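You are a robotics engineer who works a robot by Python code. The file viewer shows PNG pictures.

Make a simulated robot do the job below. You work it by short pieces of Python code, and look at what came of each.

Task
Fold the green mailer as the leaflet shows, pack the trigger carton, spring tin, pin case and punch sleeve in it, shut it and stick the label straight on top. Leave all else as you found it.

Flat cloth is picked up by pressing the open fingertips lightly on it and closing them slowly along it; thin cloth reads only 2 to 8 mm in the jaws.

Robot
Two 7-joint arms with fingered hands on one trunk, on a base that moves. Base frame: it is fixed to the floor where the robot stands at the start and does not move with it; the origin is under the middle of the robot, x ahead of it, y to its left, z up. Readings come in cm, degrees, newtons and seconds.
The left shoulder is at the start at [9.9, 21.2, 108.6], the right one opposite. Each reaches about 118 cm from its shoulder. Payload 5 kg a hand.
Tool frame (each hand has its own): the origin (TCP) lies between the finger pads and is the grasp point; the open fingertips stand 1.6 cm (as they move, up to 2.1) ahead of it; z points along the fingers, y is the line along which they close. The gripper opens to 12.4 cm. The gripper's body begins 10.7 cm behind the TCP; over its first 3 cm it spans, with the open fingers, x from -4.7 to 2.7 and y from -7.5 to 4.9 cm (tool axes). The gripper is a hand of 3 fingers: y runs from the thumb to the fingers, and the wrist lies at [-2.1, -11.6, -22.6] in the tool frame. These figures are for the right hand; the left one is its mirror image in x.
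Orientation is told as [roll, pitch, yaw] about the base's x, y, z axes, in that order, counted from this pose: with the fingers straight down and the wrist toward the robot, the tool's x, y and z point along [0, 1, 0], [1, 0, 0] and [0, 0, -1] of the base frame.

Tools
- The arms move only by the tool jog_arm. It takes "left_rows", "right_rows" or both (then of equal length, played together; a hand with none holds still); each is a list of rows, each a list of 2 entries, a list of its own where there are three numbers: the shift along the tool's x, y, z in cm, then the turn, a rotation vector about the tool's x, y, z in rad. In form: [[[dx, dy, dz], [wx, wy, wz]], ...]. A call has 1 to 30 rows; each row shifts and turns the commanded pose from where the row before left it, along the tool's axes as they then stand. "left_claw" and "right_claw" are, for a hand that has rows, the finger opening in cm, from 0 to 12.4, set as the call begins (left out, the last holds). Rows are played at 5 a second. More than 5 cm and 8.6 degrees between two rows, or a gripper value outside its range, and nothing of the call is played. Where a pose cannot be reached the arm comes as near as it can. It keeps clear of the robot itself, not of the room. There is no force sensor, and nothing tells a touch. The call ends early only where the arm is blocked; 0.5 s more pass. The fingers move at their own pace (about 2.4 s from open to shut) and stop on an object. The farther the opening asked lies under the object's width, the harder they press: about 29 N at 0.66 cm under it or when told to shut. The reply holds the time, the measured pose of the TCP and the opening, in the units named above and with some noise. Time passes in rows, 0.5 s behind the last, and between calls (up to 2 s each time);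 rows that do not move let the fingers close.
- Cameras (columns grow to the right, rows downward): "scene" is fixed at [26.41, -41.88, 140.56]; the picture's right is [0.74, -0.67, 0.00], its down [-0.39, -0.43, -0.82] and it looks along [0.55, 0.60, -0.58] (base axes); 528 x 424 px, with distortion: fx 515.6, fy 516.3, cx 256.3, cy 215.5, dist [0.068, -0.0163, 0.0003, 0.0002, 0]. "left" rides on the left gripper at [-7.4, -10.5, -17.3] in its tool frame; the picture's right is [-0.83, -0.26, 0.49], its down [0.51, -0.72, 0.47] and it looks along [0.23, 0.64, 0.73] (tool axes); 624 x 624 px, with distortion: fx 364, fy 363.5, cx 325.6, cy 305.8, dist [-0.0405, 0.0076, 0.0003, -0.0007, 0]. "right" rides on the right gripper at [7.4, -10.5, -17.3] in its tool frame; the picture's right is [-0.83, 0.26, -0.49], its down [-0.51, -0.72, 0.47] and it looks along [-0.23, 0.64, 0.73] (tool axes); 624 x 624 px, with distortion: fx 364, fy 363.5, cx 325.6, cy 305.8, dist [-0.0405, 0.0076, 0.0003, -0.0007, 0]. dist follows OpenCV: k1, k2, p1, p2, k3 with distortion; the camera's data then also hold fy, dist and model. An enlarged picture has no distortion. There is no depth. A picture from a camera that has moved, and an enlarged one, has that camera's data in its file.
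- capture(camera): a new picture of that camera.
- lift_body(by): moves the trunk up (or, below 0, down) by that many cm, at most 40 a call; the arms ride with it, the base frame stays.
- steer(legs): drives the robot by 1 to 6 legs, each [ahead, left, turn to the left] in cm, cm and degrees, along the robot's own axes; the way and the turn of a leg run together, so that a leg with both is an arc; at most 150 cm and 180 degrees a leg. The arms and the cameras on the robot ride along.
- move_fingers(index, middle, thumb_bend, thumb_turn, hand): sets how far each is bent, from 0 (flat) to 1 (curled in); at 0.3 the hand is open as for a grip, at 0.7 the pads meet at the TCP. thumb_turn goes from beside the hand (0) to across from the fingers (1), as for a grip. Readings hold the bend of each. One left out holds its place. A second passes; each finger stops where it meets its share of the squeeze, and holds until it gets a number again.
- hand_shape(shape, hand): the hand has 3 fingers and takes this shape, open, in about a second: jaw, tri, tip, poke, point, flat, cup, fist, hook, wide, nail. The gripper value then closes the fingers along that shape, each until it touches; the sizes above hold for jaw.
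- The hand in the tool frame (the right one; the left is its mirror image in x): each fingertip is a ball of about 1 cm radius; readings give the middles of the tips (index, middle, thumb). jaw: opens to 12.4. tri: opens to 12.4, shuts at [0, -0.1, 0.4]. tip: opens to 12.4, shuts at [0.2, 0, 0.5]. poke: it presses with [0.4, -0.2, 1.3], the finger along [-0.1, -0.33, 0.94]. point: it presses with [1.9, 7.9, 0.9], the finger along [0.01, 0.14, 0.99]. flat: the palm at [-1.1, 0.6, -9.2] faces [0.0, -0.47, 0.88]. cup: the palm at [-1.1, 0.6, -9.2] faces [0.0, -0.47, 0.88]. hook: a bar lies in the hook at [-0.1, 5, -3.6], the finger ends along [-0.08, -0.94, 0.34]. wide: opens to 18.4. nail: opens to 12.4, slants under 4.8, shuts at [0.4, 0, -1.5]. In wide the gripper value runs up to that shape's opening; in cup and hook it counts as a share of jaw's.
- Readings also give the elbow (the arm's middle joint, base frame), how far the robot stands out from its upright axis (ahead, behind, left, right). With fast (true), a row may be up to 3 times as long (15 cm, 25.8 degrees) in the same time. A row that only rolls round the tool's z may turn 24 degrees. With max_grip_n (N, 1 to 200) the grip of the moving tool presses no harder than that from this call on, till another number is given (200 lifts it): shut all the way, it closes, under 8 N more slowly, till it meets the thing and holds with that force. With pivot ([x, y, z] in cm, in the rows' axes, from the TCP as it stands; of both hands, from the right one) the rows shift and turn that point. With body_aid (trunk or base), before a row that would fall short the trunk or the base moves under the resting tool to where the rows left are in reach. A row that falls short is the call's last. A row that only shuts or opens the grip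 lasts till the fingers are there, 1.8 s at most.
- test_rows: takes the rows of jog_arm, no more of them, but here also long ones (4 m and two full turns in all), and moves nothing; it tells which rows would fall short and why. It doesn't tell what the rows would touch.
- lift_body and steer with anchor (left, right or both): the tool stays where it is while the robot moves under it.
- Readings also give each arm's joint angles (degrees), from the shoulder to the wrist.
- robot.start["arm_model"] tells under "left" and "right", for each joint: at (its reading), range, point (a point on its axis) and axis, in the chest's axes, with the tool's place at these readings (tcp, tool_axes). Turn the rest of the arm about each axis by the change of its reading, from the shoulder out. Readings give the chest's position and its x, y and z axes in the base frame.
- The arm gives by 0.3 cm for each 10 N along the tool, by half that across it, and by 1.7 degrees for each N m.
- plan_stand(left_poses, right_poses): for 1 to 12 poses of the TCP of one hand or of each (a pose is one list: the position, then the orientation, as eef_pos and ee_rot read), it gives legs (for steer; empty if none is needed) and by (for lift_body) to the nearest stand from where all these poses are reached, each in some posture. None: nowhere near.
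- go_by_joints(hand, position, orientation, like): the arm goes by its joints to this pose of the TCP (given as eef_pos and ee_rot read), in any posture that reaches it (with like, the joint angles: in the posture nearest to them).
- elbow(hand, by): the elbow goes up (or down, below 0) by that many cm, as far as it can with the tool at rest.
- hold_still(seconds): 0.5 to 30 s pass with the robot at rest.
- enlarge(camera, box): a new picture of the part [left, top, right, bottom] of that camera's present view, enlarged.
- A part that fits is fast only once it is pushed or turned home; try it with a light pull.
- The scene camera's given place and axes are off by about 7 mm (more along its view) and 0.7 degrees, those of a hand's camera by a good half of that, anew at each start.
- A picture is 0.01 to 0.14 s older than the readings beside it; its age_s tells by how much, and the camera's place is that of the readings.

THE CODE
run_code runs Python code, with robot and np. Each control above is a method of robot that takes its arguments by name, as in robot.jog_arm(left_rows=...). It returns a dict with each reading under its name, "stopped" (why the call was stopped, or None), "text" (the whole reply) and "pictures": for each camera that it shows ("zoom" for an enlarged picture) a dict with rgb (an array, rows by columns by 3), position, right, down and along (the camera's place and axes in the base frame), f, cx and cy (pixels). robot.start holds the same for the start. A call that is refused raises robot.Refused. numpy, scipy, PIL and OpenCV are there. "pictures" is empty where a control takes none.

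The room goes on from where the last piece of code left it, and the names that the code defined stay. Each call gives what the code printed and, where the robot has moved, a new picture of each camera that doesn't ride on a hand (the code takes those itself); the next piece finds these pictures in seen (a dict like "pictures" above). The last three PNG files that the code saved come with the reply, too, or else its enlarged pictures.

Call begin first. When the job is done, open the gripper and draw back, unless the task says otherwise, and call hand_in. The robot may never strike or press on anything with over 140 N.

Request:
begin()

```text
The code runs in /workdir/runs/start0.
time_s: 0.0
left_eef_pos: [63.59, 39.47, 91.48]
left_ee_rot: [0.0, 0.0, 0.1]
left_gripper_width: 12.37
left_shape: jaw
left_bend: [0.3, 0.3, 0.3, 0.97]
left_fingertips: [[-0.87, 7.08, 0.41], [1.63, 7.14, 0.5], [-0.04, -7.22, 0.2]]
left_joint angles: [60.2, 53.3, 3.5, 127.8, 54.4, -102.6, 28.3]
left_elbow: [24.58, 59.49, 84.54]
right_eef_pos: [69.01, -27.68, 96.45]
right_ee_rot: [0.0, 0.1, 0.0]
right_gripper_width: 12.35
right_shape: jaw
right_bend: [0.3, 0.3, 0.3, 0.97]
right_fingertips: [[0.92, 7.08, 0.41], [-1.61, 7.26, 0.53], [0.0, -7.23, 0.26]]
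right_joint angles: [95.3, 58.6, -37.6, 124.4, -120.4, 97.0, -131.4]
right_elbow: [34.33, -60.75, 97.22]
trunk travel left (down, up): [-27.5, 28.8]
robot x, y, heading: [0.04, 0.14, 0.2]
stands out: [78.5, 29.7, 69.3, 70.4]
chest position: [8.27, 0.02, 109.97]
chest axes: [[0.8074, 0.0, -0.59], [0.0, 1.0, 0.0], [0.59, 0.0, 0.8074]]
at 0 s; pictures: scene
```

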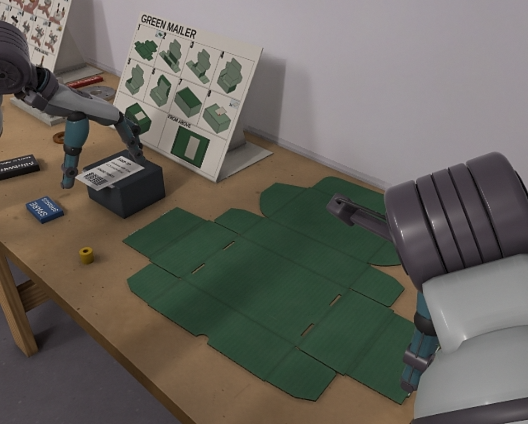

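```python
from PIL import Image
import cv2, json
print(robot.start.keys())
print(robot.start['text'])
print(json.dumps(robot.start['arm_model']))
def save(p,name):
    Image.fromarray(np.asarray(p['rgb']).astype(np.uint8)).save(name)
r=robot.enlarge(camera='scene',box=[105,5,275,185]); save(r['pictures']['zoom'],'z.png')
print(r['text'])
r=robot.capture(camera='left'); save(r['pictures']['left'],'l.png'); print({k:v for k,v in r['pictures']['left'].items() if k!='rgb'})
r=robot.capture(camera='right'); save(r['pictures']['right'],'r.png')
```

```text
dict_keys(['stopped', 'text', 'time_s', 'left_eef_pos', 'left_ee_rot', 'left_gripper_width', 'left_shape', 'left_bend', 'left_fingertips', 'left_joint angles', 'left_elbow', 'right_eef_pos', 'right_ee_rot', 'right_gripper_width', 'right_shape', 'right_bend', 'right_fingertips', 'right_joint angles', 'right_elbow', 'trunk travel left (down, up)', 'robot x, y, heading', 'stands out', 'chest position', 'chest axes', 'pictures', 'arm_model'])
time_s: 0.0
left_eef_pos: [63.59, 39.47, 91.48]
left_ee_rot: [0.0, 0.0, 0.1]
left_gripper_width: 12.37
left_shape: jaw
left_bend: [0.3, 0.3, 0.3, 0.97]
left_fingertips: [[-0.87, 7.08, 0.41], [1.63, 7.14, 0.5], [-0.04, -7.22, 0.2]]
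left_joint angles: [60.2, 53.3, 3.5, 127.8, 54.4, -102.6, 28.3]
left_elbow: [24.58, 59.49, 84.54]
right_eef_pos: [69.01, -27.68, 96.45]
right_ee_rot: [0.0, 0.1, 0.0]
right_gripper_width: 12.35
right_shape: jaw
right_bend: [0.3, 0.3, 0.3, 0.97]
right_fingertips: [[0.92, 7.08, 0.41], [-1.61, 7.26, 0.53], [0.0, -7.23, 0.26]]
right_joint angles: [95.3, 58.6, -37.6, 124.4, -120.4, 97.0, -131.4]
right_elbow: [34.33, -60.75, 97.22]
trunk travel left (down, up): [-27.5, 28.8]
robot x, y, heading: [0.04, 0.14, 0.2]
stands out: [78.5, 29.7, 69.3, 70.4]
chest position: [8.27, 0.02, 109.97]
chest axes: [[0.8074, 0.0, -0.59], [0.0, 1.0, 0.0], [0.59, 0.0, 0.8074]]
{"left": {"at": [60.22, 53.33, 3.48, 127.79, 54.43, -102.58, 28.31], "range": [[-66.0, 170.0], [-23.0, 147.0], [-147.0, 147.0], [2.0, 144.0], [-164.0, 164.0], [-115.0, 115.0], [-172.0, 172.0]], "point": [[2.0, 12.79, 0.0], [2.0, 21.17, 0.0], [9.44, 32.68, -4.26], [28.43, 59.67, -10.99], [31.47, 55.49, 2.64], [32.69, 41.59, 29.23], [37.96, 41.59, 27.64]], "axis": [[0.0, -1.0, 0.0], [0.4966, 0.0, 0.868], [-0.5184, -0.8021, 0.2966], [0.725, -0.5961, -0.3449], [-0.0407, 0.4629, -0.8855], [-0.1375, -0.8804, -0.4539], [-0.9571, 0.0, 0.2899]], "slides": [false, false, false, false, false, false, false], "tcp": [55.35, 39.46, 17.85], "tool_axes": [[0.0, 1.0, -0.0001], [0.8075, 0.0001, 0.5899], [0.5899, -0.0001, -0.8075]]}, "right": {"at": [95.3, 58.56, -37.62, 124.44, -120.45, 96.96, -131.36], "range": [[-66.0, 170.0], [-23.0, 147.0], [-147.0, 147.0], [2.0, 144.0], [-164.0, 164.0], [-115.0, 115.0], [-172.0, 172.0]], "point": [[2.0, -12.8, 0.0], [2.0, -21.17, 0.0], [9.45, -33.42, 0.69], [28.45, -60.84, 5.31], [31.93, -52.2, 16.52], [34.14, -29.82, 36.42], [39.41, -29.82, 34.84]], "axis": [[0.0, -1.0, 0.0], [0.0924, 0.0, -0.9957], [0.5194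, -0.8531, 0.0482], [-0.7293, -0.4132, 0.5454], [0.0736, 0.7451, 0.6628], [-0.2169, 0.6607, -0.7186], [0.9573, 0.0, -0.2889]], "slides": [false, false, false, false, false, false, false], "tcp": [56.8, -27.69, 25.07], "tool_axes": [[0.0, 1.0, -0.0001], [0.8069, 0.0001, 0.5907], [0.5907, -0.0001, -0.8069]]}}
2.39 times; it has an f, cx and cy of its own
{'position': array([ 52.95,  32.19, 108.89]), 'right': array([-0.262 , -0.8301, -0.4923]), 'down': array([-0.721 ,  0.5074, -0.4719]), 'along': array([ 0.6415,  0.2313, -0.7314]), 'f': 364.0, 'cx': 325.6, 'cy': 305.8, 'fy': 363.5, 'dist': array([-0.0405,  0.0076,  0.0003, -0.0007,  0.    ]), 'model': 'radial', 'age_s': 0.026}
at 0 s; pictures: z.png, l.png, r.png
```

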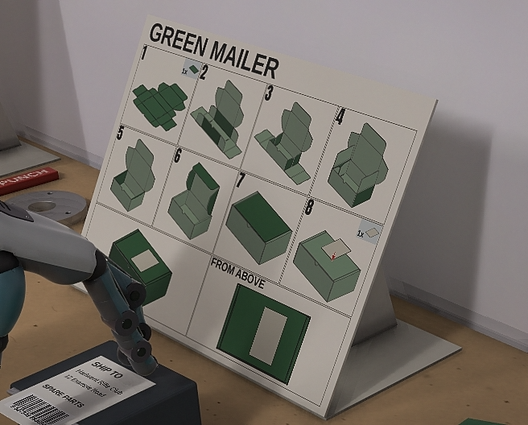

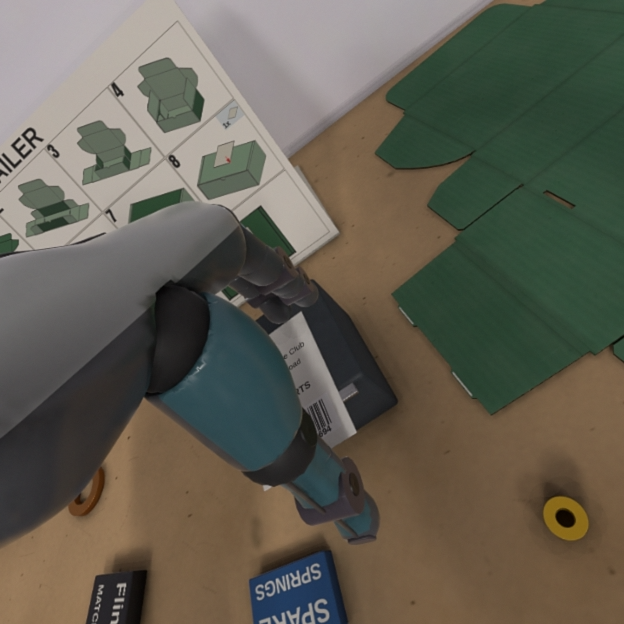

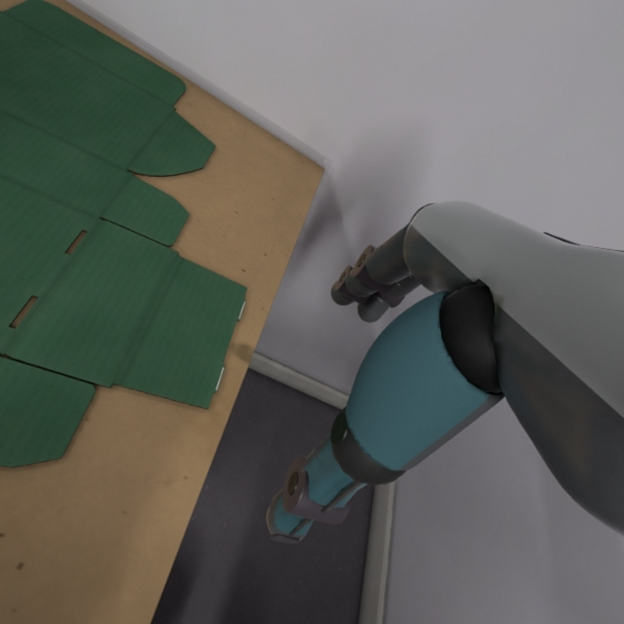

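```python
lib = r'''
import numpy as np, cv2, json
from PIL import Image
from scipy.spatial.transform import Rotation as Rot
R0=np.array([[0,1,0],[1,0,0],[0,0,-1]],float).T
def rpy2R(rpy): return Rot.from_euler('xyz',rpy,degrees=True).as_matrix()@R0
def R2rpy(R): return Rot.from_matrix(R@R0.T).as_euler('xyz',degrees=True)
def save(p,name,scale=1):
    a=np.asarray(p['rgb'] if isinstance(p,dict) else p).astype(np.uint8)
    if scale!=1: a=cv2.resize(a,None,fx=scale,fy=scale,interpolation=cv2.INTER_CUBIC)
    Image.fromarray(a).save(name)
def Kof(p):
    return np.array([[p['f'],0,p['cx']],[0,p.get('fy',p['f']),p['cy']],[0,0,1]],float), np.array(p.get('dist',np.zeros(5)),float)
def Rc(p):
    M=np.array([p['right'],p['down'],p['along']],float).T
    u,s,vt=np.linalg.svd(M); return u@vt
def ray(p,uv):
    K,d=Kof(p)
    n=cv2.undistortPoints(np.array(uv,float).reshape(1,1,2),K,d).ravel()
    v=Rc(p)@np.array([n[0],n[1],1.]); return np.array(p['position'],float), v/np.linalg.norm(v)
def onz(p,uv,z):
    o,v=ray(p,uv); return o+v*(z-o[2])/v[2]
def onplane(p,uv,ax,val):
    o,v=ray(p,uv); return o+v*(val-o[ax])/v[ax]
def proj(p,P):
    K,d=Kof(p); P=np.array(P,float).reshape(-1,3)
    Q=(P-np.array(p['position']))@Rc(p)
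    uv,_=cv2.projectPoints(Q,np.zeros(3),np.zeros(3),K,d); return uv.reshape(-1,2)
def tri(*pairs):
    A=np.zeros((3,3));b=np.zeros(3);rs=[]
    for p,uv in pairs:
        o,v=ray(p,uv);M=np.eye(3)-np.outer(v,v);A+=M;b+=M@o;rs.append((o,M))
    X=np.linalg.solve(A,b)
    return X.round(2),[round(float(np.linalg.norm(M@(X-o))),2) for o,M in rs]
'''
open('lib.py','w').write(lib); exec(lib)
np.set_printoptions(suppress=True,precision=2,linewidth=160)
ims=[]
r=robot.enlarge(camera='scene',box=[125,25,200,85]); save(r['pictures']['zoom'],'z1.png',1.6)
r=robot.enlarge(camera='left',box=[0,40,230,270]); save(r['pictures']['zoom'],'z2.png',1.4)
r=robot.enlarge(camera='scene',box=[0,40,160,270]); save(r['pictures']['zoom'],'z3.png',1.6)
L0=robot.capture(camera='left')['pictures']['left']; R_0=robot.capture(camera='right')['pictures']['right']; S0=robot.start['pictures']['scene']
print({k:v for k,v in S0.items() if k!='rgb'})
print(tri((L0,(491,414)),(S0,(122,240))))
print(tri((L0,(392,294)),(S0,(177,207))))
print(tri((L0,(559,199)),(S0,(227,245))))
print(tri((R_0,(77,241)),(S0,(336,300))))
print(tri((R_0,(24,311)),(S0,(307,330))))
```

```text
{'position': array([ 26.41, -41.88, 140.56]), 'right': array([ 0.74, -0.67,  0.  ]), 'down': array([-0.39, -0.43, -0.82]), 'along': array([ 0.55,  0.6 , -0.58]), 'f': 515.6, 'cx': 256.3, 'cy': 215.5, 'fy': 516.3, 'dist': array([ 0.07, -0.02,  0.  ,  0.  ,  0.  ]), 'model': 'radial', 'age_s': 0.098}
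(array([60.18, 32.38, 80.34]), [0.65, 0.65])
(array([73.88, 34.38, 80.71]), [0.51, 0.51])
(array([73.65, 17.92, 80.53]), [0.51, 0.51])
(array([79.88, -3.92, 77.46]), [0.43, 0.43])
(array([71.01, -5.41, 77.66]), [0.44, 0.44])
at 0 s; pictures: z1.png, z2.png, z3.png
```

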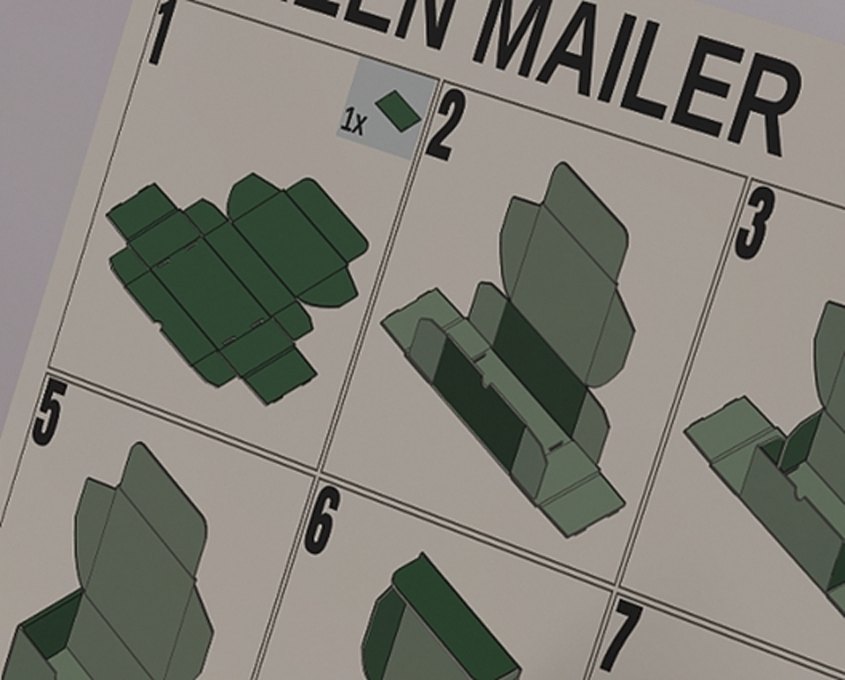

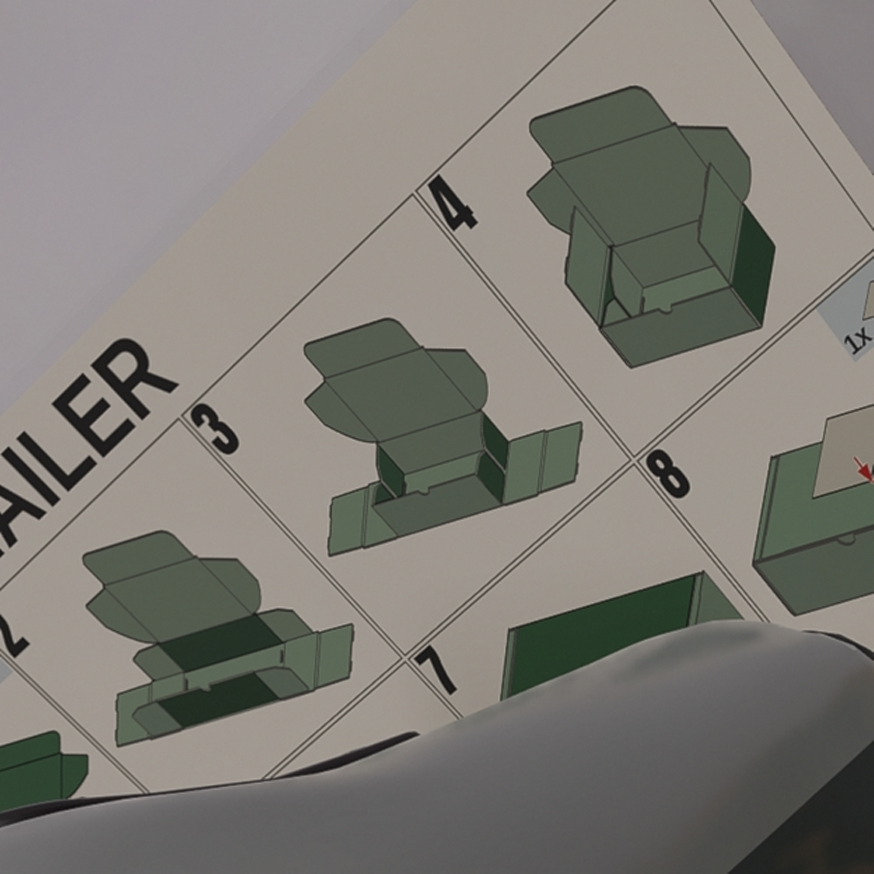

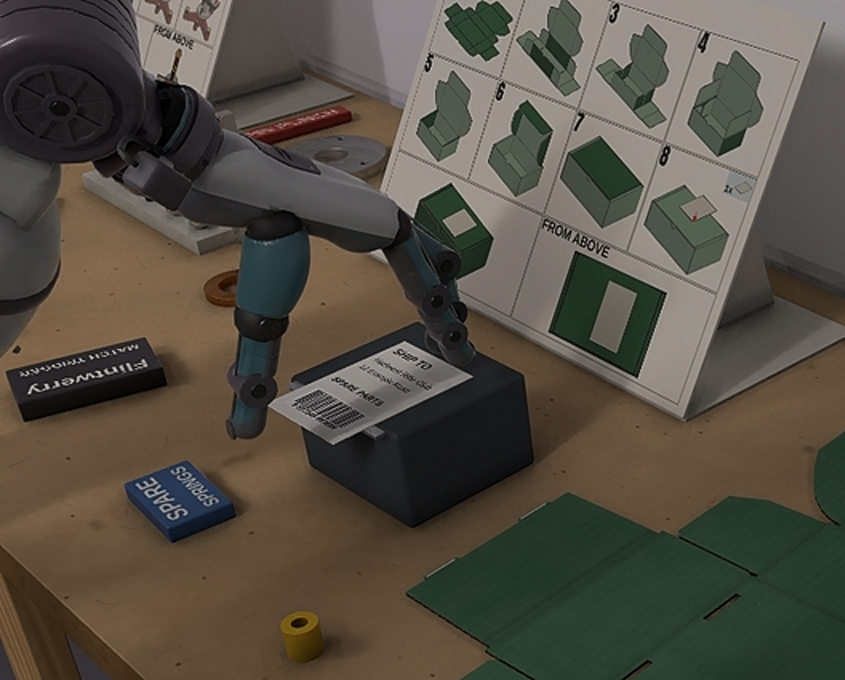

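```python
lib2 = r'''
ST={'r':robot.start}
CMD={}
def meas(h,r=None):
    r=r or ST['r']; return np.array(r[h+'_eef_pos'],float), rpy2R(r[h+'_ee_rot'])
def sync(h=None):
    for k in ([h] if h else ['left','right']): CMD[k]=meas(k)
def upd(r):
    if 'left_eef_pos' in r: ST['r']=r
    if r.get('stopped'): print('STOPPED:',r['stopped'])
    return r
def tips(h,r=None):
    r=r or ST['r'];p,R=meas(h,r); return p+np.array(r[h+'_fingertips'])@R.T
def show(h=None):
    r=ST['r']
    for k in ([h] if h else ['left','right']):
        p,R=meas(k); e=p-CMD[k][0]; a=np.degrees(Rot.from_matrix(R@CMD[k][1].T).as_rotvec())
        print(k,'t',r['time_s'],'pos',p,'rpy',r[k+'_ee_rot'],'w',r[k+'_gripper_width'],'err',e.round(2),a.round(1),'\n   J',r[k+'_joint angles'],'elb',r[k+'_elbow'],'bend',r[k+'_bend'])
def nsteps(a,b,step,ang):
    return max(1,int(np.ceil(max(np.linalg.norm(b[0]-a[0])/step, np.degrees(Rot.from_matrix(a[1].T@b[1]).magnitude())/ang)-1e-6)))
def interp(a,b,n):
    rv=Rot.from_matrix(a[1].T@b[1]).as_rotvec()
    return [(a[0]+(b[0]-a[0])*i/n, a[1]@Rot.from_rotvec(rv*i/n).as_matrix()) for i in range(1,n+1)]
def torows(a,poses):
    rows=[]
    for b in poses:
        rows.append([(a[1].T@(b[0]-a[0])).tolist(),Rot.from_matrix(a[1].T@b[1]).as_rotvec().tolist()]); a=b
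    return rows
def P(h,p=None,R=None,base=None):
    base=base or CMD[h]
    p=base[0] if p is None else np.array(p,float)
    if R is None: R=base[1]
    R=np.array(R,float)
    if R.shape==(3,): R=rpy2R(R)
    return (p,R)
def play(paths,claw=None,**kw):
    n=max(len(v) for v in paths.values())
    paths={h:list(v)+[v[-1]]*(n-len(v)) for h,v in paths.items()}
    for i in range(0,n,30):
        a=dict(kw)
        for h,v in paths.items():
            a[h+'_rows']=torows(CMD[h],v[i:i+30])
            if claw and h in claw and claw[h] is not None and i==0: a[h+'_claw']=claw[h]
        r=upd(robot.jog_arm(**a))
        for h,v in paths.items(): CMD[h]=v[i:i+30][-1]
        if r.get('stopped'):
            print(r['text'][:600])
            for h in paths: sync(h)
            return False
    return True
def path(h,wps,step=3,ang=7,start=None):
    a=start or CMD[h];out=[]
    for w in wps:
        b=P(h,*w,base=a) if isinstance(w,tuple) else P(h,w,None,base=a)
        out+=interp(a,b,nsteps(a,b,step,ang));a=b
    return out
def go(h,p=None,R=None,step=3,ang=7,claw=None,**kw):
    return play({h:path(h,[(p,R)],step,ang)},{h:claw},**kw)
def via(h,wps,step=3,ang=7,claw=None,**kw):
    return play({h:path(h,wps,step,ang)},{h:claw},**kw)
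def rel(h,d,**kw): return go(h,CMD[h][0]+np.array(d,float),**kw)
def go2(l,r,step=3,ang=7,claw=None,**kw):
    a=P('left',*l);b=P('right',*r)
    n=max(nsteps(CMD['left'],a,step,ang),nsteps(CMD['right'],b,step,ang))
    return play({'left':interp(CMD['left'],a,n),'right':interp(CMD['right'],b,n)},claw,**kw)
def grip(h,w,n=2,**kw): return play({h:[CMD[h]]*n},{h:w},**kw)
def test(h,wps):
    a=CMD[h];ps=[]
    for w in wps:
        b=P(h,*w,base=a) if isinstance(w,tuple) else P(h,w,None,base=a); ps.append(b);a=b
    r=robot.test_rows(**{h+'_rows':torows(CMD[h],ps)}); print(r['text']); return r
def cap(c): return robot.capture(camera=c)['pictures'][c]
def zoom(c,box): return robot.enlarge(camera=c,box=[int(b) for b in box])['pictures']['zoom']
def shape(h,s): return upd(robot.hand_shape(shape=s,hand=h))
def fing(h,**k): return upd(robot.move_fingers(hand=h,**k))
CAMP={'left':np.array([-7.4,-10.5,-17.3]),'right':np.array([7.4,-10.5,-17.3])}
CAMA={'left':np.array([0.23,0.64,0.73]),'right':np.array([-0.23,0.64,0.73])}
'''
open('lib2.py','w').write(lib2); exec(lib2); sync()
test('left',[([55,42,112],[0,0,0])])
test('right',[([58,-22,112],[0,0,0])])
go2(([55,42,112],[0,0,0]),([58,-22,112],[0,0,0])); show()
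print(ST['r']['text'])
L1=cap('left');R1=cap('right');save(L1,'l.png',1.5);save(R1,'r.png',1.5)
```

```text
every row is in reach
left fingertips at the last pose, as now bent (base frame): [[62.0, 41.1, 111.7], [62.0, 43.6, 111.6], [47.7, 42.0, 111.9]]
every row is in reach
right fingertips at the last pose, as now bent (base frame): [[65.0, -21.1, 111.7], [65.1, -23.6, 111.6], [50.7, -22.0, 111.8]]
left t 2.3 pos [ 54.91  41.86 112.22] rpy [0.0, 0.0, 0.1] w 12.39 err [-0.09 -0.14  0.22] [0.  0.  0.1] 
   J [91.1, 79.7, -11.0, 126.1, 86.2, -101.5, 38.3] elb [19.75, 68.14, 106.07] bend [0.3, 0.3, 0.3, 0.97]
right t 2.3 pos [ 57.97 -22.12 112.14] rpy [-0.1, 0.0, -0.1] w 12.38 err [-0.03 -0.12  0.14] [-0.1  0.  -0.1] 
   J [131.5, 60.5, -54.7, 130.9, -97.2, 105.0, -115.3] elb [35.74, -61.38, 113.13] bend [0.3, 0.3, 0.3, 0.97]
time_s: 2.3
left_eef_pos: [54.91, 41.86, 112.22]
left_ee_rot: [0.0, 0.0, 0.1]
left_gripper_width: 12.39
left_shape: jaw
left_bend: [0.3, 0.3, 0.3, 0.97]
left_fingertips: [[-0.87, 7.08, 0.41], [1.64, 7.23, 0.52], [-0.04, -7.22, 0.2]]
left_joint angles: [91.1, 79.7, -11.0, 126.1, 86.2, -101.5, 38.3]
left_elbow: [19.75, 68.14, 106.07]
right_eef_pos: [57.97, -22.12, 112.14]
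right_ee_rot: [-0.1, 0.0, -0.1]
right_gripper_width: 12.38
right_shape: jaw
right_bend: [0.3, 0.3, 0.3, 0.97]
right_fingertips: [[0.92, 7.08, 0.41], [-1.61, 7.26, 0.53], [0.0, -7.23, 0.26]]
right_joint angles: [131.5, 60.5, -54.7, 130.9, -97.2, 105.0, -115.3]
right_elbow: [35.74, -61.38, 113.13]
left joints allow a turn about the tool's z of: [120.0, -30.0]
right joints allow a turn about the tool's z of: [50.0, -50.0]
trunk travel left (down, up): [-27.5, 28.8]
robot x, y, heading: [0.04, 0.13, 0.2]
stands out: [67.5, 29.7, 77.0, 70.2]
chest position: [8.3, -0.07, 109.47]
chest axes: [[0.8062, -0.0001, -0.5917], [0.0002, 1.0, 0.0001], [0.5917, -0.0002, 0.8062]]
at 2 s; pictures: scene, l.png, r.png
```

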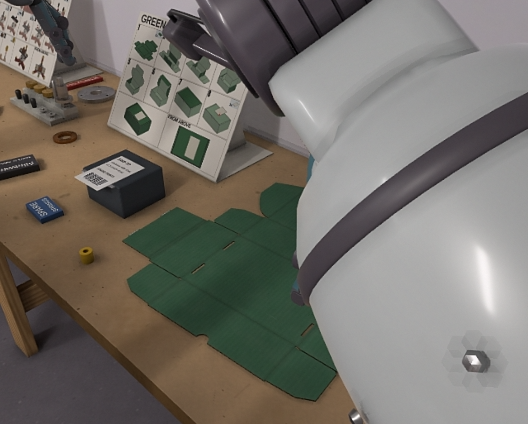

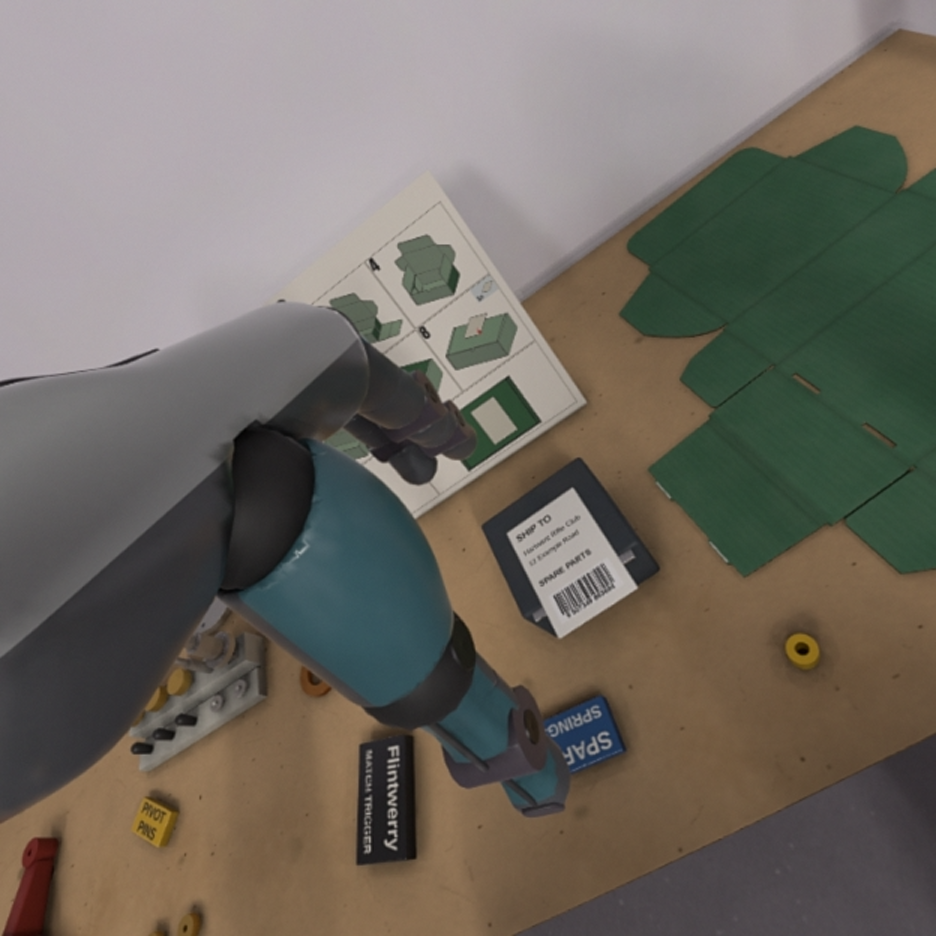

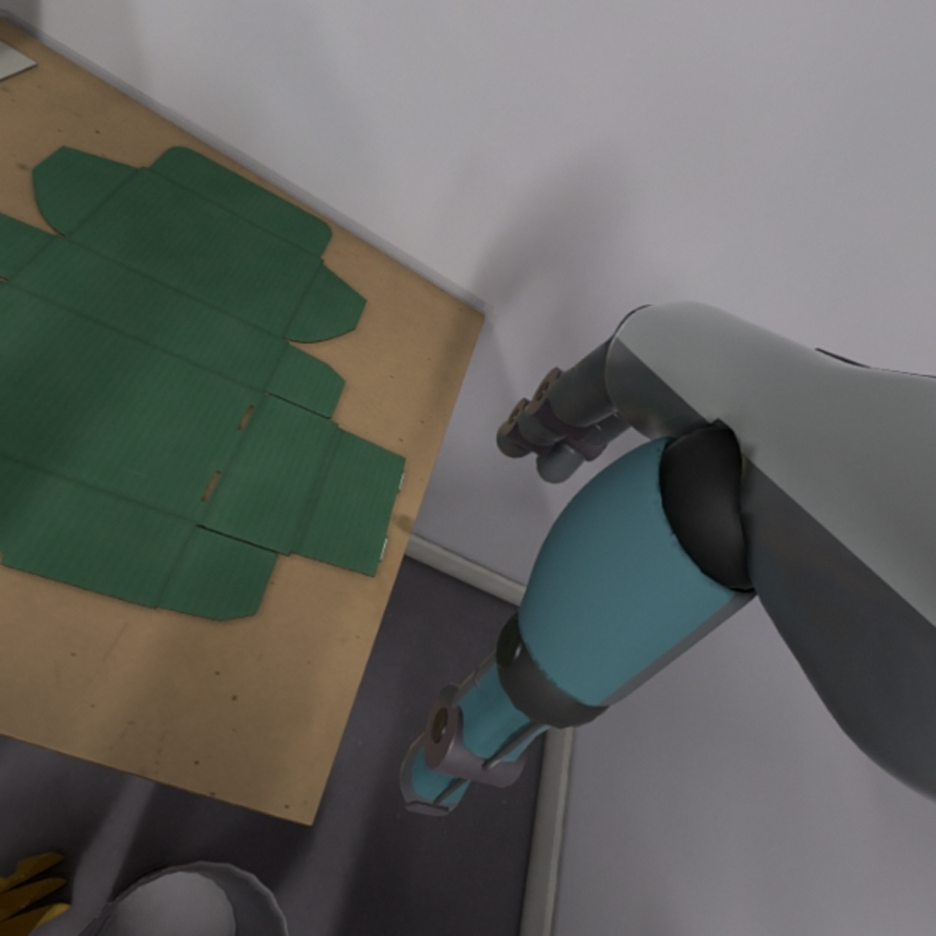

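```python
save(zoom('left',[310,295,450,435]),'z1.png',1.2)
save(zoom('scene',[0,0,130,150]),'z2.png',1.8)
save(zoom('left',[0,400,224,624]),'z3.png',1.4)
s=1/1.5
def a(u,v): return ((u+0.5)*s-0.5,(v+0.5)*s-0.5)
print(tri((L0,(491,414)),(L1,a(745,576))))
print(tri((L0,(392,294)),(L1,a(649,468))))
print(tri((L0,(559,199)),(L1,a(806,383))))
print(tri((R_0,(77,241)),(R1,a(246,417))))
print(tri((R_0,(24,311)),(R1,a(211,486))))
print(tri((R_0,(209,408)),(R1,a(374,576))))
print(tri((L1,a(856,126)),(R1,a(366,300))))
print(tri((L1,a(620,313)),(R1,a(64,147))))
print(tri((L1,a(899,30)),(R1,a(484,317))))
```

```text
(array([60.66, 32.31, 81.18]), [0.08, 0.08])
(array([75.86, 34.5 , 79.  ]), [0.04, 0.04])
(array([74.62, 17.67, 80.25]), [0.13, 0.13])
(array([79.53, -4.79, 78.73]), [0.15, 0.15])
(array([70.79, -6.36, 79.31]), [0.2, 0.2])
(array([ 70.38, -23.74,  79.47]), [0.28, 0.28])
(array([102.55,  -7.45,  80.35]), [0.21, 0.21])
(array([96.86, 27.57, 80.5 ]), [0.17, 0.17])
(array([114.43, -22.16,  79.82]), [0.1, 0.1])
at 2 s; pictures: z1.png, z2.png, z3.png
```

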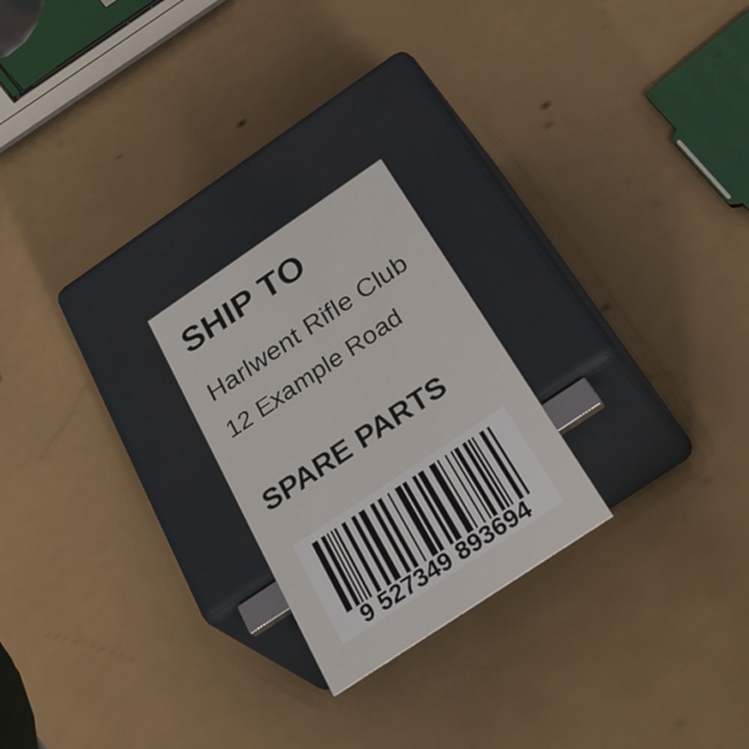

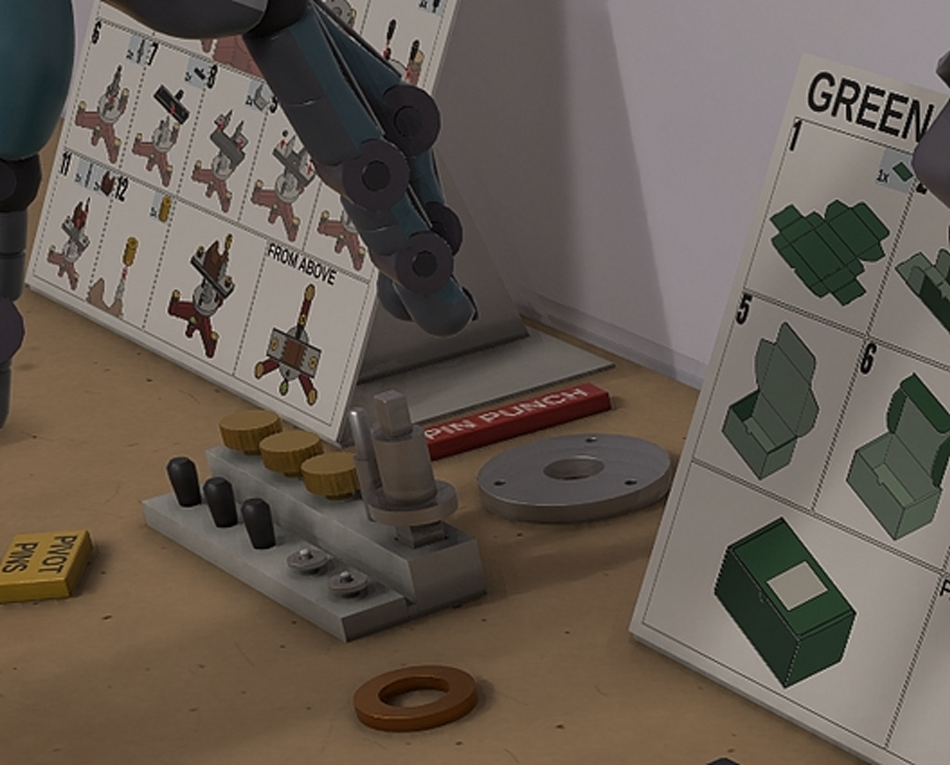

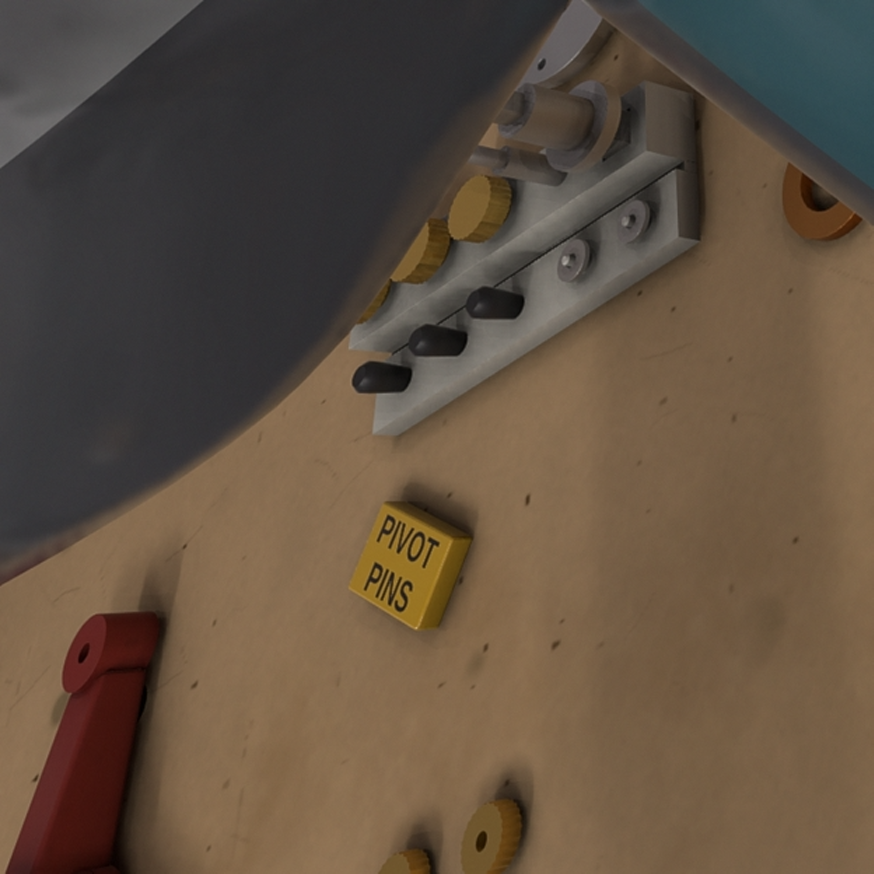

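```python
VIEWS=[('left',L0),('right',R_0),('left',L1),('right',R1)]
def camR(h,look_dir,yaw_hint):
    pass
shape('left','fist');shape('right','fist')
for w in [([52,-22,108],[0,20,0]),([58,-8,108],[10,30,0]),([62,-10,105],[0,25,-30]),([55,-12,105],[0,15,-25])]:
    test('right',[w])
for w in [([52,32,108],[0,20,0]),([58,22,108],[-10,30,0]),([62,25,105],[0,25,30]),([55,22,105],[0,15,25])]:
    test('left',[w])
print(ST['r']['text'])
```

```text
every row is in reach
right fingertips at the last pose, as now bent (base frame): [[53.3, -21.1, 114.4], [53.3, -23.4, 114.6], [55.0, -19.3, 109.4]]
every row is in reach
right fingertips at the last pose, as now bent (base frame): [[60.5, -8.2, 114.1], [60.3, -10.5, 114.0], [61.5, -5.8, 109.2]]
every row is in reach
right fingertips at the last pose, as now bent (base frame): [[64.1, -10.2, 111.3], [62.9, -12.2, 111.5], [66.1, -9.3, 106.2]]
every row is in reach
right fingertips at the last pose, as now bent (base frame): [[56.1, -11.6, 111.5], [55.1, -13.6, 111.7], [58.8, -10.8, 106.7]]
every row is in reach
left fingertips at the last pose, as now bent (base frame): [[53.7, 31.2, 114.7], [53.5, 33.4, 114.9], [54.6, 29.3, 109.5]]
every row is in reach
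left fingertips at the last pose, as now bent (base frame): [[60.9, 22.4, 114.4], [60.5, 24.6, 114.3], [61.0, 19.8, 109.4]]
every row is in reach
left fingertips at the last pose, as now bent (base frame): [[64.4, 25.5, 111.6], [63.1, 27.3, 111.8], [65.7, 24.1, 106.3]]
every row is in reach
left fingertips at the last pose, as now bent (base frame): [[56.3, 21.8, 111.9], [55.2, 23.7, 112.1], [58.3, 20.6, 106.8]]
time_s: 5.5
left_eef_pos: [54.86, 41.89, 112.24]
left_ee_rot: [0.0, 0.0, 0.1]
left_gripper_width: 0.0
left_shape: fist
left_bend: [1.0, 1.0, 0.85, 0.83]
left_fingertips: [[-0.77, -0.64, -6.93], [1.32, -0.92, -7.05], [-2.66, 1.96, -2.32]]
left_joint angles: [91.1, 79.6, -11.0, 126.1, 86.1, -101.6, 38.3]
left_elbow: [19.52, 67.91, 105.84]
right_eef_pos: [57.92, -22.07, 112.17]
right_ee_rot: [0.0, 0.0, 0.0]
right_gripper_width: 0.0
right_shape: fist
right_bend: [0.97, 0.99, 0.88, 0.66]
right_fingertips: [[0.97, -0.78, -6.51], [-1.33, -0.82, -6.66], [2.76, 2.48, -2.42]]
right_joint angles: [131.4, 60.5, -54.7, 130.9, -97.2, 104.9, -115.4]
right_elbow: [35.74, -61.38, 113.13]
trunk travel left (down, up): [-27.5, 28.8]
robot x, y, heading: [0.04, 0.14, 0.2]
stands out: [63.4, 29.7, 77.0, 70.2]
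chest position: [8.23, 0.05, 109.73]
chest axes: [[0.8067, 0.0, -0.5909], [0.0, 1.0, 0.0], [0.5909, 0.0, 0.8067]]
at 6 s; pictures: scene
```

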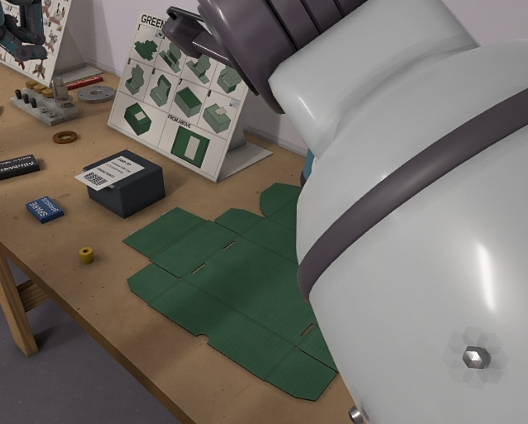

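```python
def view(h):
    p=cap(h); p['tool']=meas(h); VIEWS.append((h,p)); return p
ims=[]
for w in [([55,-20,106],[0,20,0]),([60,-6,106],[10,30,0]),([64,-8,102],[0,25,-30])]:
    go('right',*w); ims.append(view('right')['rgb'])
show('right')
go('right',[62,-32,100],[0,0,0]); view('right')
for w in [([52,34,106],[0,20,0]),([60,20,106],[-10,30,0]),([64,24,102],[0,25,30])]:
    go('left',*w); ims.append(view('left')['rgb'])
show('left')
save(np.hstack(ims[:3]),'a.png');save(np.hstack(ims[3:]),'b.png')
```

```text
right t 10.2 pos [ 63.9   -7.89 101.89] rpy [0.2, 25.1, -29.8] w 0.0 err [-0.1   0.11 -0.11] [ 0.2 -0.   0.1] 
   J [140.7, 41.3, -83.1, 113.4, -85.2, 102.9, -78.2] elb [46.82, -49.93, 118.16] bend [0.99, 1.0, 0.84, 0.83]
left t 19.3 pos [ 63.84  23.98 102.06] rpy [0.2, 25.3, 30.1] w 0.0 err [-0.16 -0.02  0.06] [0.  0.4 0. ] 
   J [134.6, 57.8, -76.1, 114.8, 91.1, -106.7, 86.0] elb [37.79, 59.81, 113.7] bend [1.0, 1.0, 0.85, 0.83]
at 19 s; pictures: scene, a.png, b.png
```

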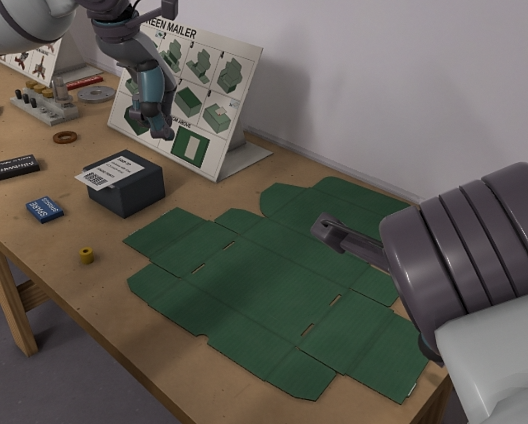

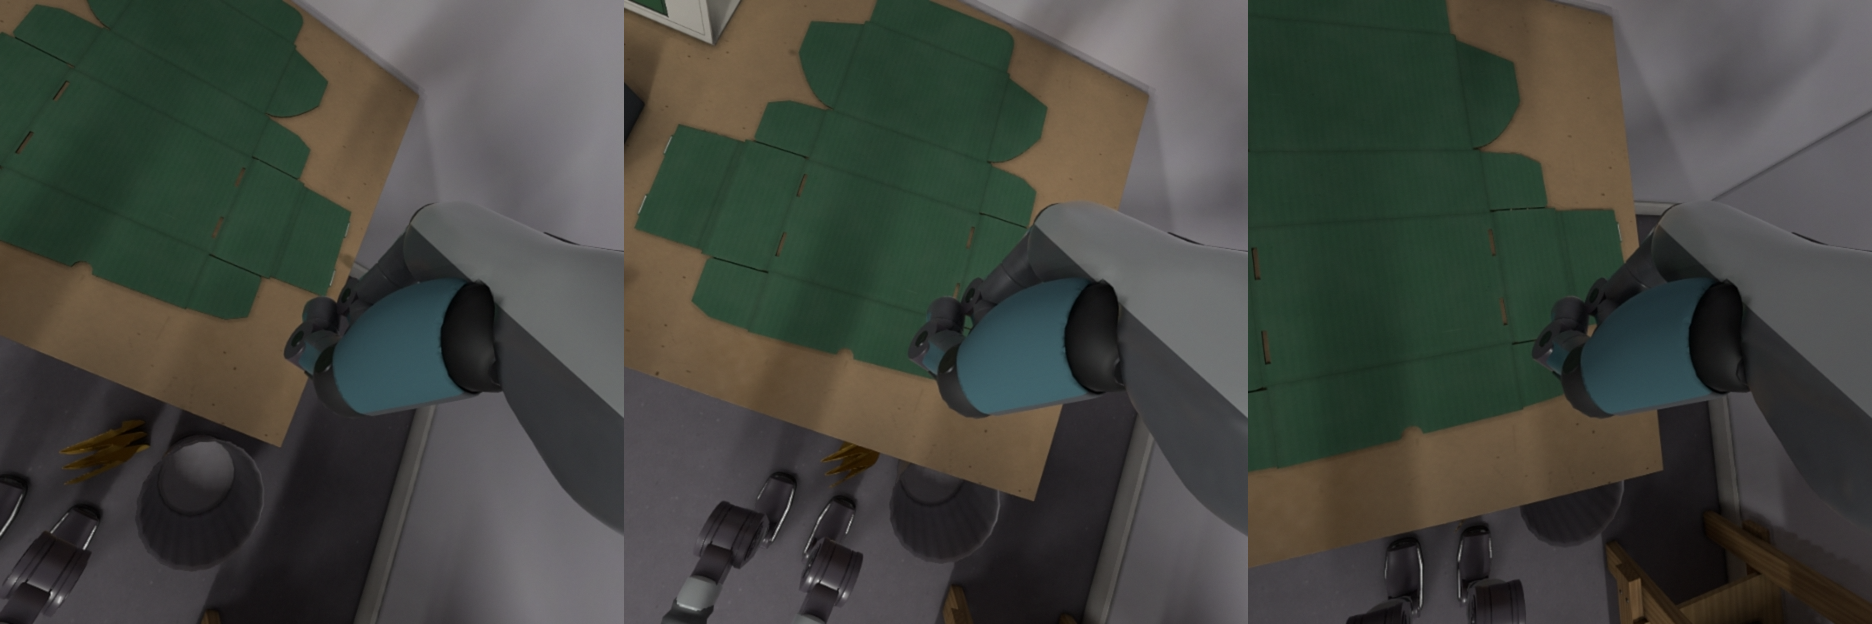

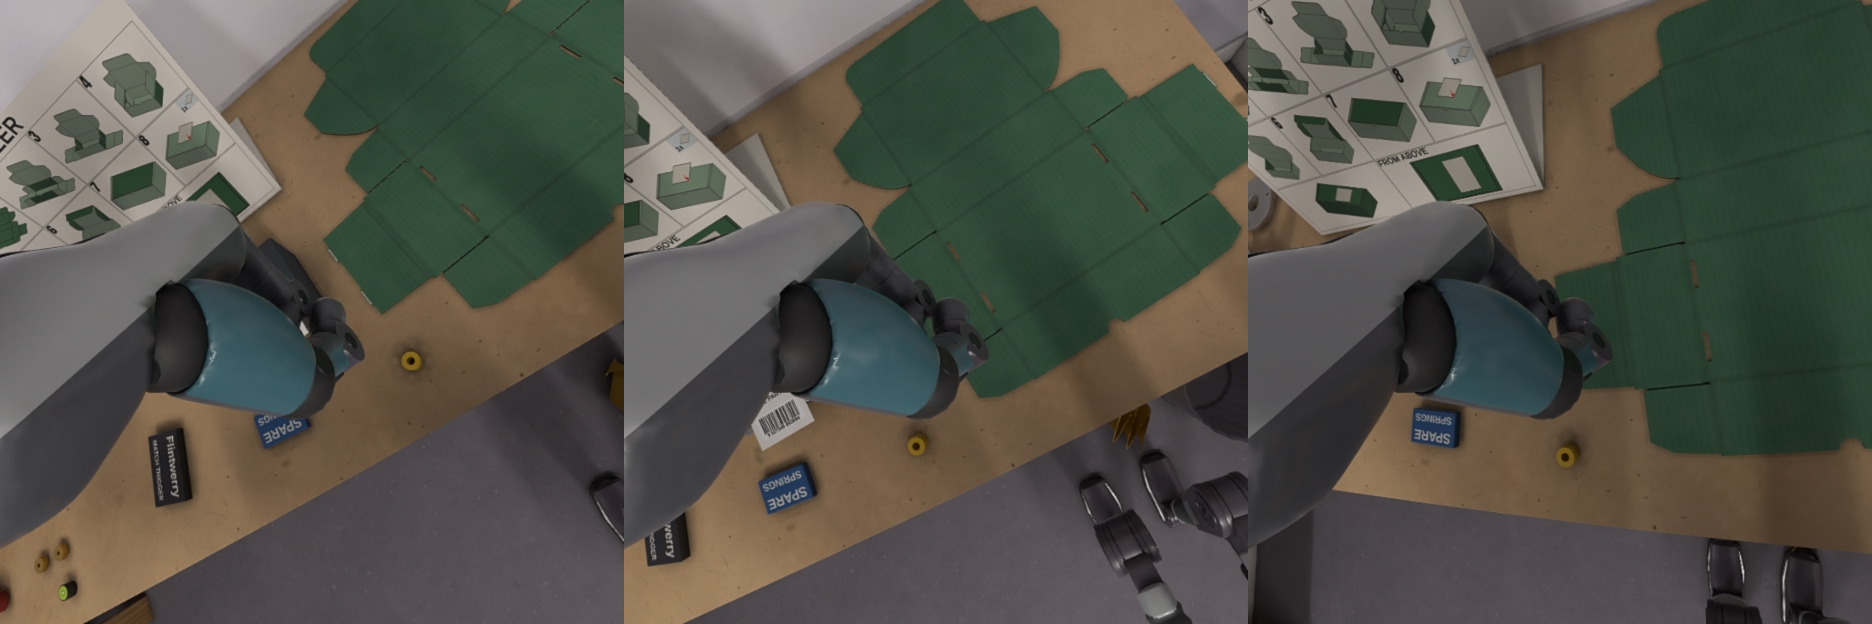

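```python
S1=seen['scene']
def ortho(p,x0,x1,y0,y1,z,res=10):
    # image: up=+x, left=+y
    xs=x1-(np.arange(int((x1-x0)*res))+.5)/res; ys=y1-(np.arange(int((y1-y0)*res))+.5)/res
    X,Y=np.meshgrid(xs,ys,indexing='ij')
    Pw=np.stack([X,Y,np.full_like(X,z)],-1).reshape(-1,3)
    Q=(Pw-np.array(p['position']))@Rc(p)
    K,d=Kof(p); x=Q[:,0]/Q[:,2];y=Q[:,1]/Q[:,2];r2=x*x+y*y
    k=1+d[0]*r2+d[1]*r2*r2
    u=K[0,0]*(x*k+2*d[2]*x*y+d[3]*(r2+2*x*x))+K[0,2]; v=K[1,1]*(y*k+d[2]*(r2+2*y*y)+2*d[3]*x*y)+K[1,2]
    bad=(Q[:,2]<1)|(r2>2.5);u[bad]=-10
    return cv2.remap(np.asarray(p['rgb']).astype(np.uint8),u.reshape(X.shape).astype(np.float32),v.reshape(X.shape).astype(np.float32),cv2.INTER_CUBIC)
B=(40,116,-32,50)
ALL=VIEWS+[('scene',S1)]
O=[ortho(p,*B,80.2,8) for h,p in ALL]
def mask(o):
    o=o.astype(float);r,g,b=o[...,0],o[...,1],o[...,2]
    green=(g>r*1.25)&(g>b*1.15); wood=(r>g*1.12)&(g>b*1.15)&(r>40)
    m=(green|wood).astype(np.uint8); return cv2.morphologyEx(m,cv2.MORPH_CLOSE,np.ones((7,7),np.uint8))
M=[mask(o) for o in O]
def feat(o):
    o=o.astype(np.float32)+3; return cv2.GaussianBlur(np.log(o[...,0])+0.3*np.log(o[...,1]),(0,0),1.0)
F=[feat(o) for o in O]
tracks=[];pts=[]
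w=16
for ref in [5,8,4,9,7,3,2]:
    mm=cv2.erode(M[ref],np.ones((2*w+1,2*w+1),np.uint8))
    cs=cv2.goodFeaturesToTrack(F[ref],60,0.03,12,mask=mm,blockSize=9).reshape(-1,2).astype(int)
    for c in cs:
        if any(np.linalg.norm(c-q)<16 for q in pts): continue
        if min(c)<w+16 or c[0]>O[0].shape[1]-w-17 or c[1]>O[0].shape[0]-w-17: continue
        T=F[ref][c[1]-w:c[1]+w+1,c[0]-w:c[0]+w+1];obs=[]
        for j in range(len(O)):
            S=F[j][c[1]-w-15:c[1]+w+16,c[0]-w-15:c[0]+w+16]
            res=cv2.matchTemplate(S,T,cv2.TM_CCOEFF_NORMED);_,mx,_,l=cv2.minMaxLoc(res)
            if mx<0.93 or min(l)==0 or max(l)==30: continue
            q=c+np.array(l)-15
            if M[j][q[1]-w:q[1]+w+1,q[0]-w:q[0]+w+1].mean()<0.97: continue
            f=lambda a,b,c_:0.5*(a-c_)/(a-2*b+c_)
            q=q+np.array([f(res[l[1],l[0]-1],mx,res[l[1],l[0]+1]),f(res[l[1]-1,l[0]],mx,res[l[1]+1,l[0]])])
            W=[B[1]-(q[1]+.5)/8,B[3]-(q[0]+.5)/8,80.2]
            obs.append((j,proj(ALL[j][1],W)[0]))
        if len(obs)>=4: tracks.append((np.array([B[1]-(c[1]+.5)/8,B[3]-(c[0]+.5)/8,80.2]),obs));pts.append(c)
print(len(tracks),np.bincount([j for t in tracks for j,_ in t[1]]))
from scipy.optimize import least_squares
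def corr(p,x):
    R=Rc(p);q=dict(p);q['position']=np.array(p['position'])+R@x[:3];R=R@Rot.from_rotvec(x[3:6]).as_matrix()
    q['right'],q['down'],q['along']=R.T;return q
idx={'left':0,'right':6,'scene':12};nv=len(ALL)
byv=[[(i,uv) for i,t in enumerate(tracks) for j,uv in t[1] if j==k] for k in range(nv)]
def fun(x):
    X=x[18+6*nv:].reshape(-1,3);out=[]
    for k,(h,p) in enumerate(ALL):
        if not byv[k]: continue
        q=corr(p,x[idx[h]:idx[h]+6]+x[18+6*k:24+6*k])
        out.append(((proj(q,X[[i for i,_ in byv[k]]])-np.array([u for _,u in byv[k]]))/0.4).ravel())
    out.append(x[:18]/np.array([.3,.3,.3,.006,.006,.006]*2+[.7,.7,.7,.014,.014,.014]))
    out.append(x[18:18+6*nv]/np.array([.05,.05,.05,.0012,.0012,.0012]*nv))
    out.append((X[:,2]-X[:,2].mean())/0.3)
    return np.concatenate(out)
x0=np.concatenate([np.zeros(18+6*nv)]+[t[0] for t in tracks])
sol=least_squares(fun,x0,loss='soft_l1',x_scale='jac',max_nfev=30)
x=sol.x;print(x[:18].reshape(3,6).round(4).tolist(),np.median(abs(sol.fun)))
X=x[18+6*nv:].reshape(-1,3);print(X[np.argsort(X[:,0])])
CAL={h:x[i:i+6].copy() for h,i in idx.items()}
```

```text
55 [16 22 26 32 31 39 25 22 26 35 22 33]
[[0.1569, -0.3454, -0.5198, -0.0042, 0.0011, -0.0033], [-0.1217, -0.2528, -0.3459, -0.0042, 0.0082, -0.0046], [0.4541, -0.2686, 0.7044, 0.0001, 0.0084, 0.0006]] 0.3684289457510914
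[[ 55.17  19.31  80.08]
 [ 55.41  14.13  80.17]
 [ 56.04  21.63  80.2 ]
 [ 56.51  10.88  80.15]
 [ 57.18   4.09  80.04]
 [ 57.57   1.33  80.1 ]
 [ 57.7   23.92  80.11]
 [ 59.26  -8.64  80.18]
 [ 60.64 -13.46  79.26]
 [ 61.13  31.58  80.18]
 [ 61.33  22.43  80.16]
 [ 62.08 -15.67  79.98]
 [ 62.1   20.57  80.09]
 [ 62.84  15.93  80.25]
 [ 63.61  11.72  80.3 ]
 [ 64.88   3.72  80.35]
 [ 65.79  32.65  80.29]
 [ 66.27  -8.    80.41]
 [ 66.97 -11.36  80.11]
 [ 67.37 -14.8   80.13]
 [ 68.36 -16.36  80.09]
 [ 70.16 -23.42  80.04]
 [ 70.73  33.66  80.22]
 [ 74.76  33.76  80.31]
 [ 75.11 -23.08  80.16]
 [ 75.76  29.15  80.33]
 [ 76.22  36.96  80.07]
 [ 77.11  -5.79  80.07]
 [ 77.63  25.16  80.19]
 [ 79.74  -5.41  80.12]
 [ 79.99 -22.57  80.17]
 [ 81.86  -5.61  80.56]
 [ 82.96  26.03  80.22]
 [ 83.05  -8.46  80.38]
 [ 83.2  -13.77  80.22]
 [ 83.68 -11.88  80.24]
 [ 83.74 -21.16  80.3 ]
 [ 83.98  38.23  80.07]
 [ 84.41  24.11  80.32]
 [ 86.01 -20.    80.25]
 [ 86.1   19.9   80.06]
 [ 89.01 -11.19  80.22]
 [ 89.83  -9.12  80.24]
 [ 90.07  -4.14  80.04]
 [ 91.33  27.05  80.12]
 [ 92.08  -6.12  79.93]
 [ 96.83  27.02  80.23]
 [ 97.43  -8.92  80.11]
 [ 99.02  24.35  80.11]
 [100.5   21.46  80.22]
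 [102.3   -7.81  80.32]
 [104.22  -1.3   80.26]
 [105.12  -0.38  80.21]
 [108.01  20.62  80.3 ]
 [110.05   0.8   80.24]]
at 19 s; pictures: none, as the robot has not moved
```

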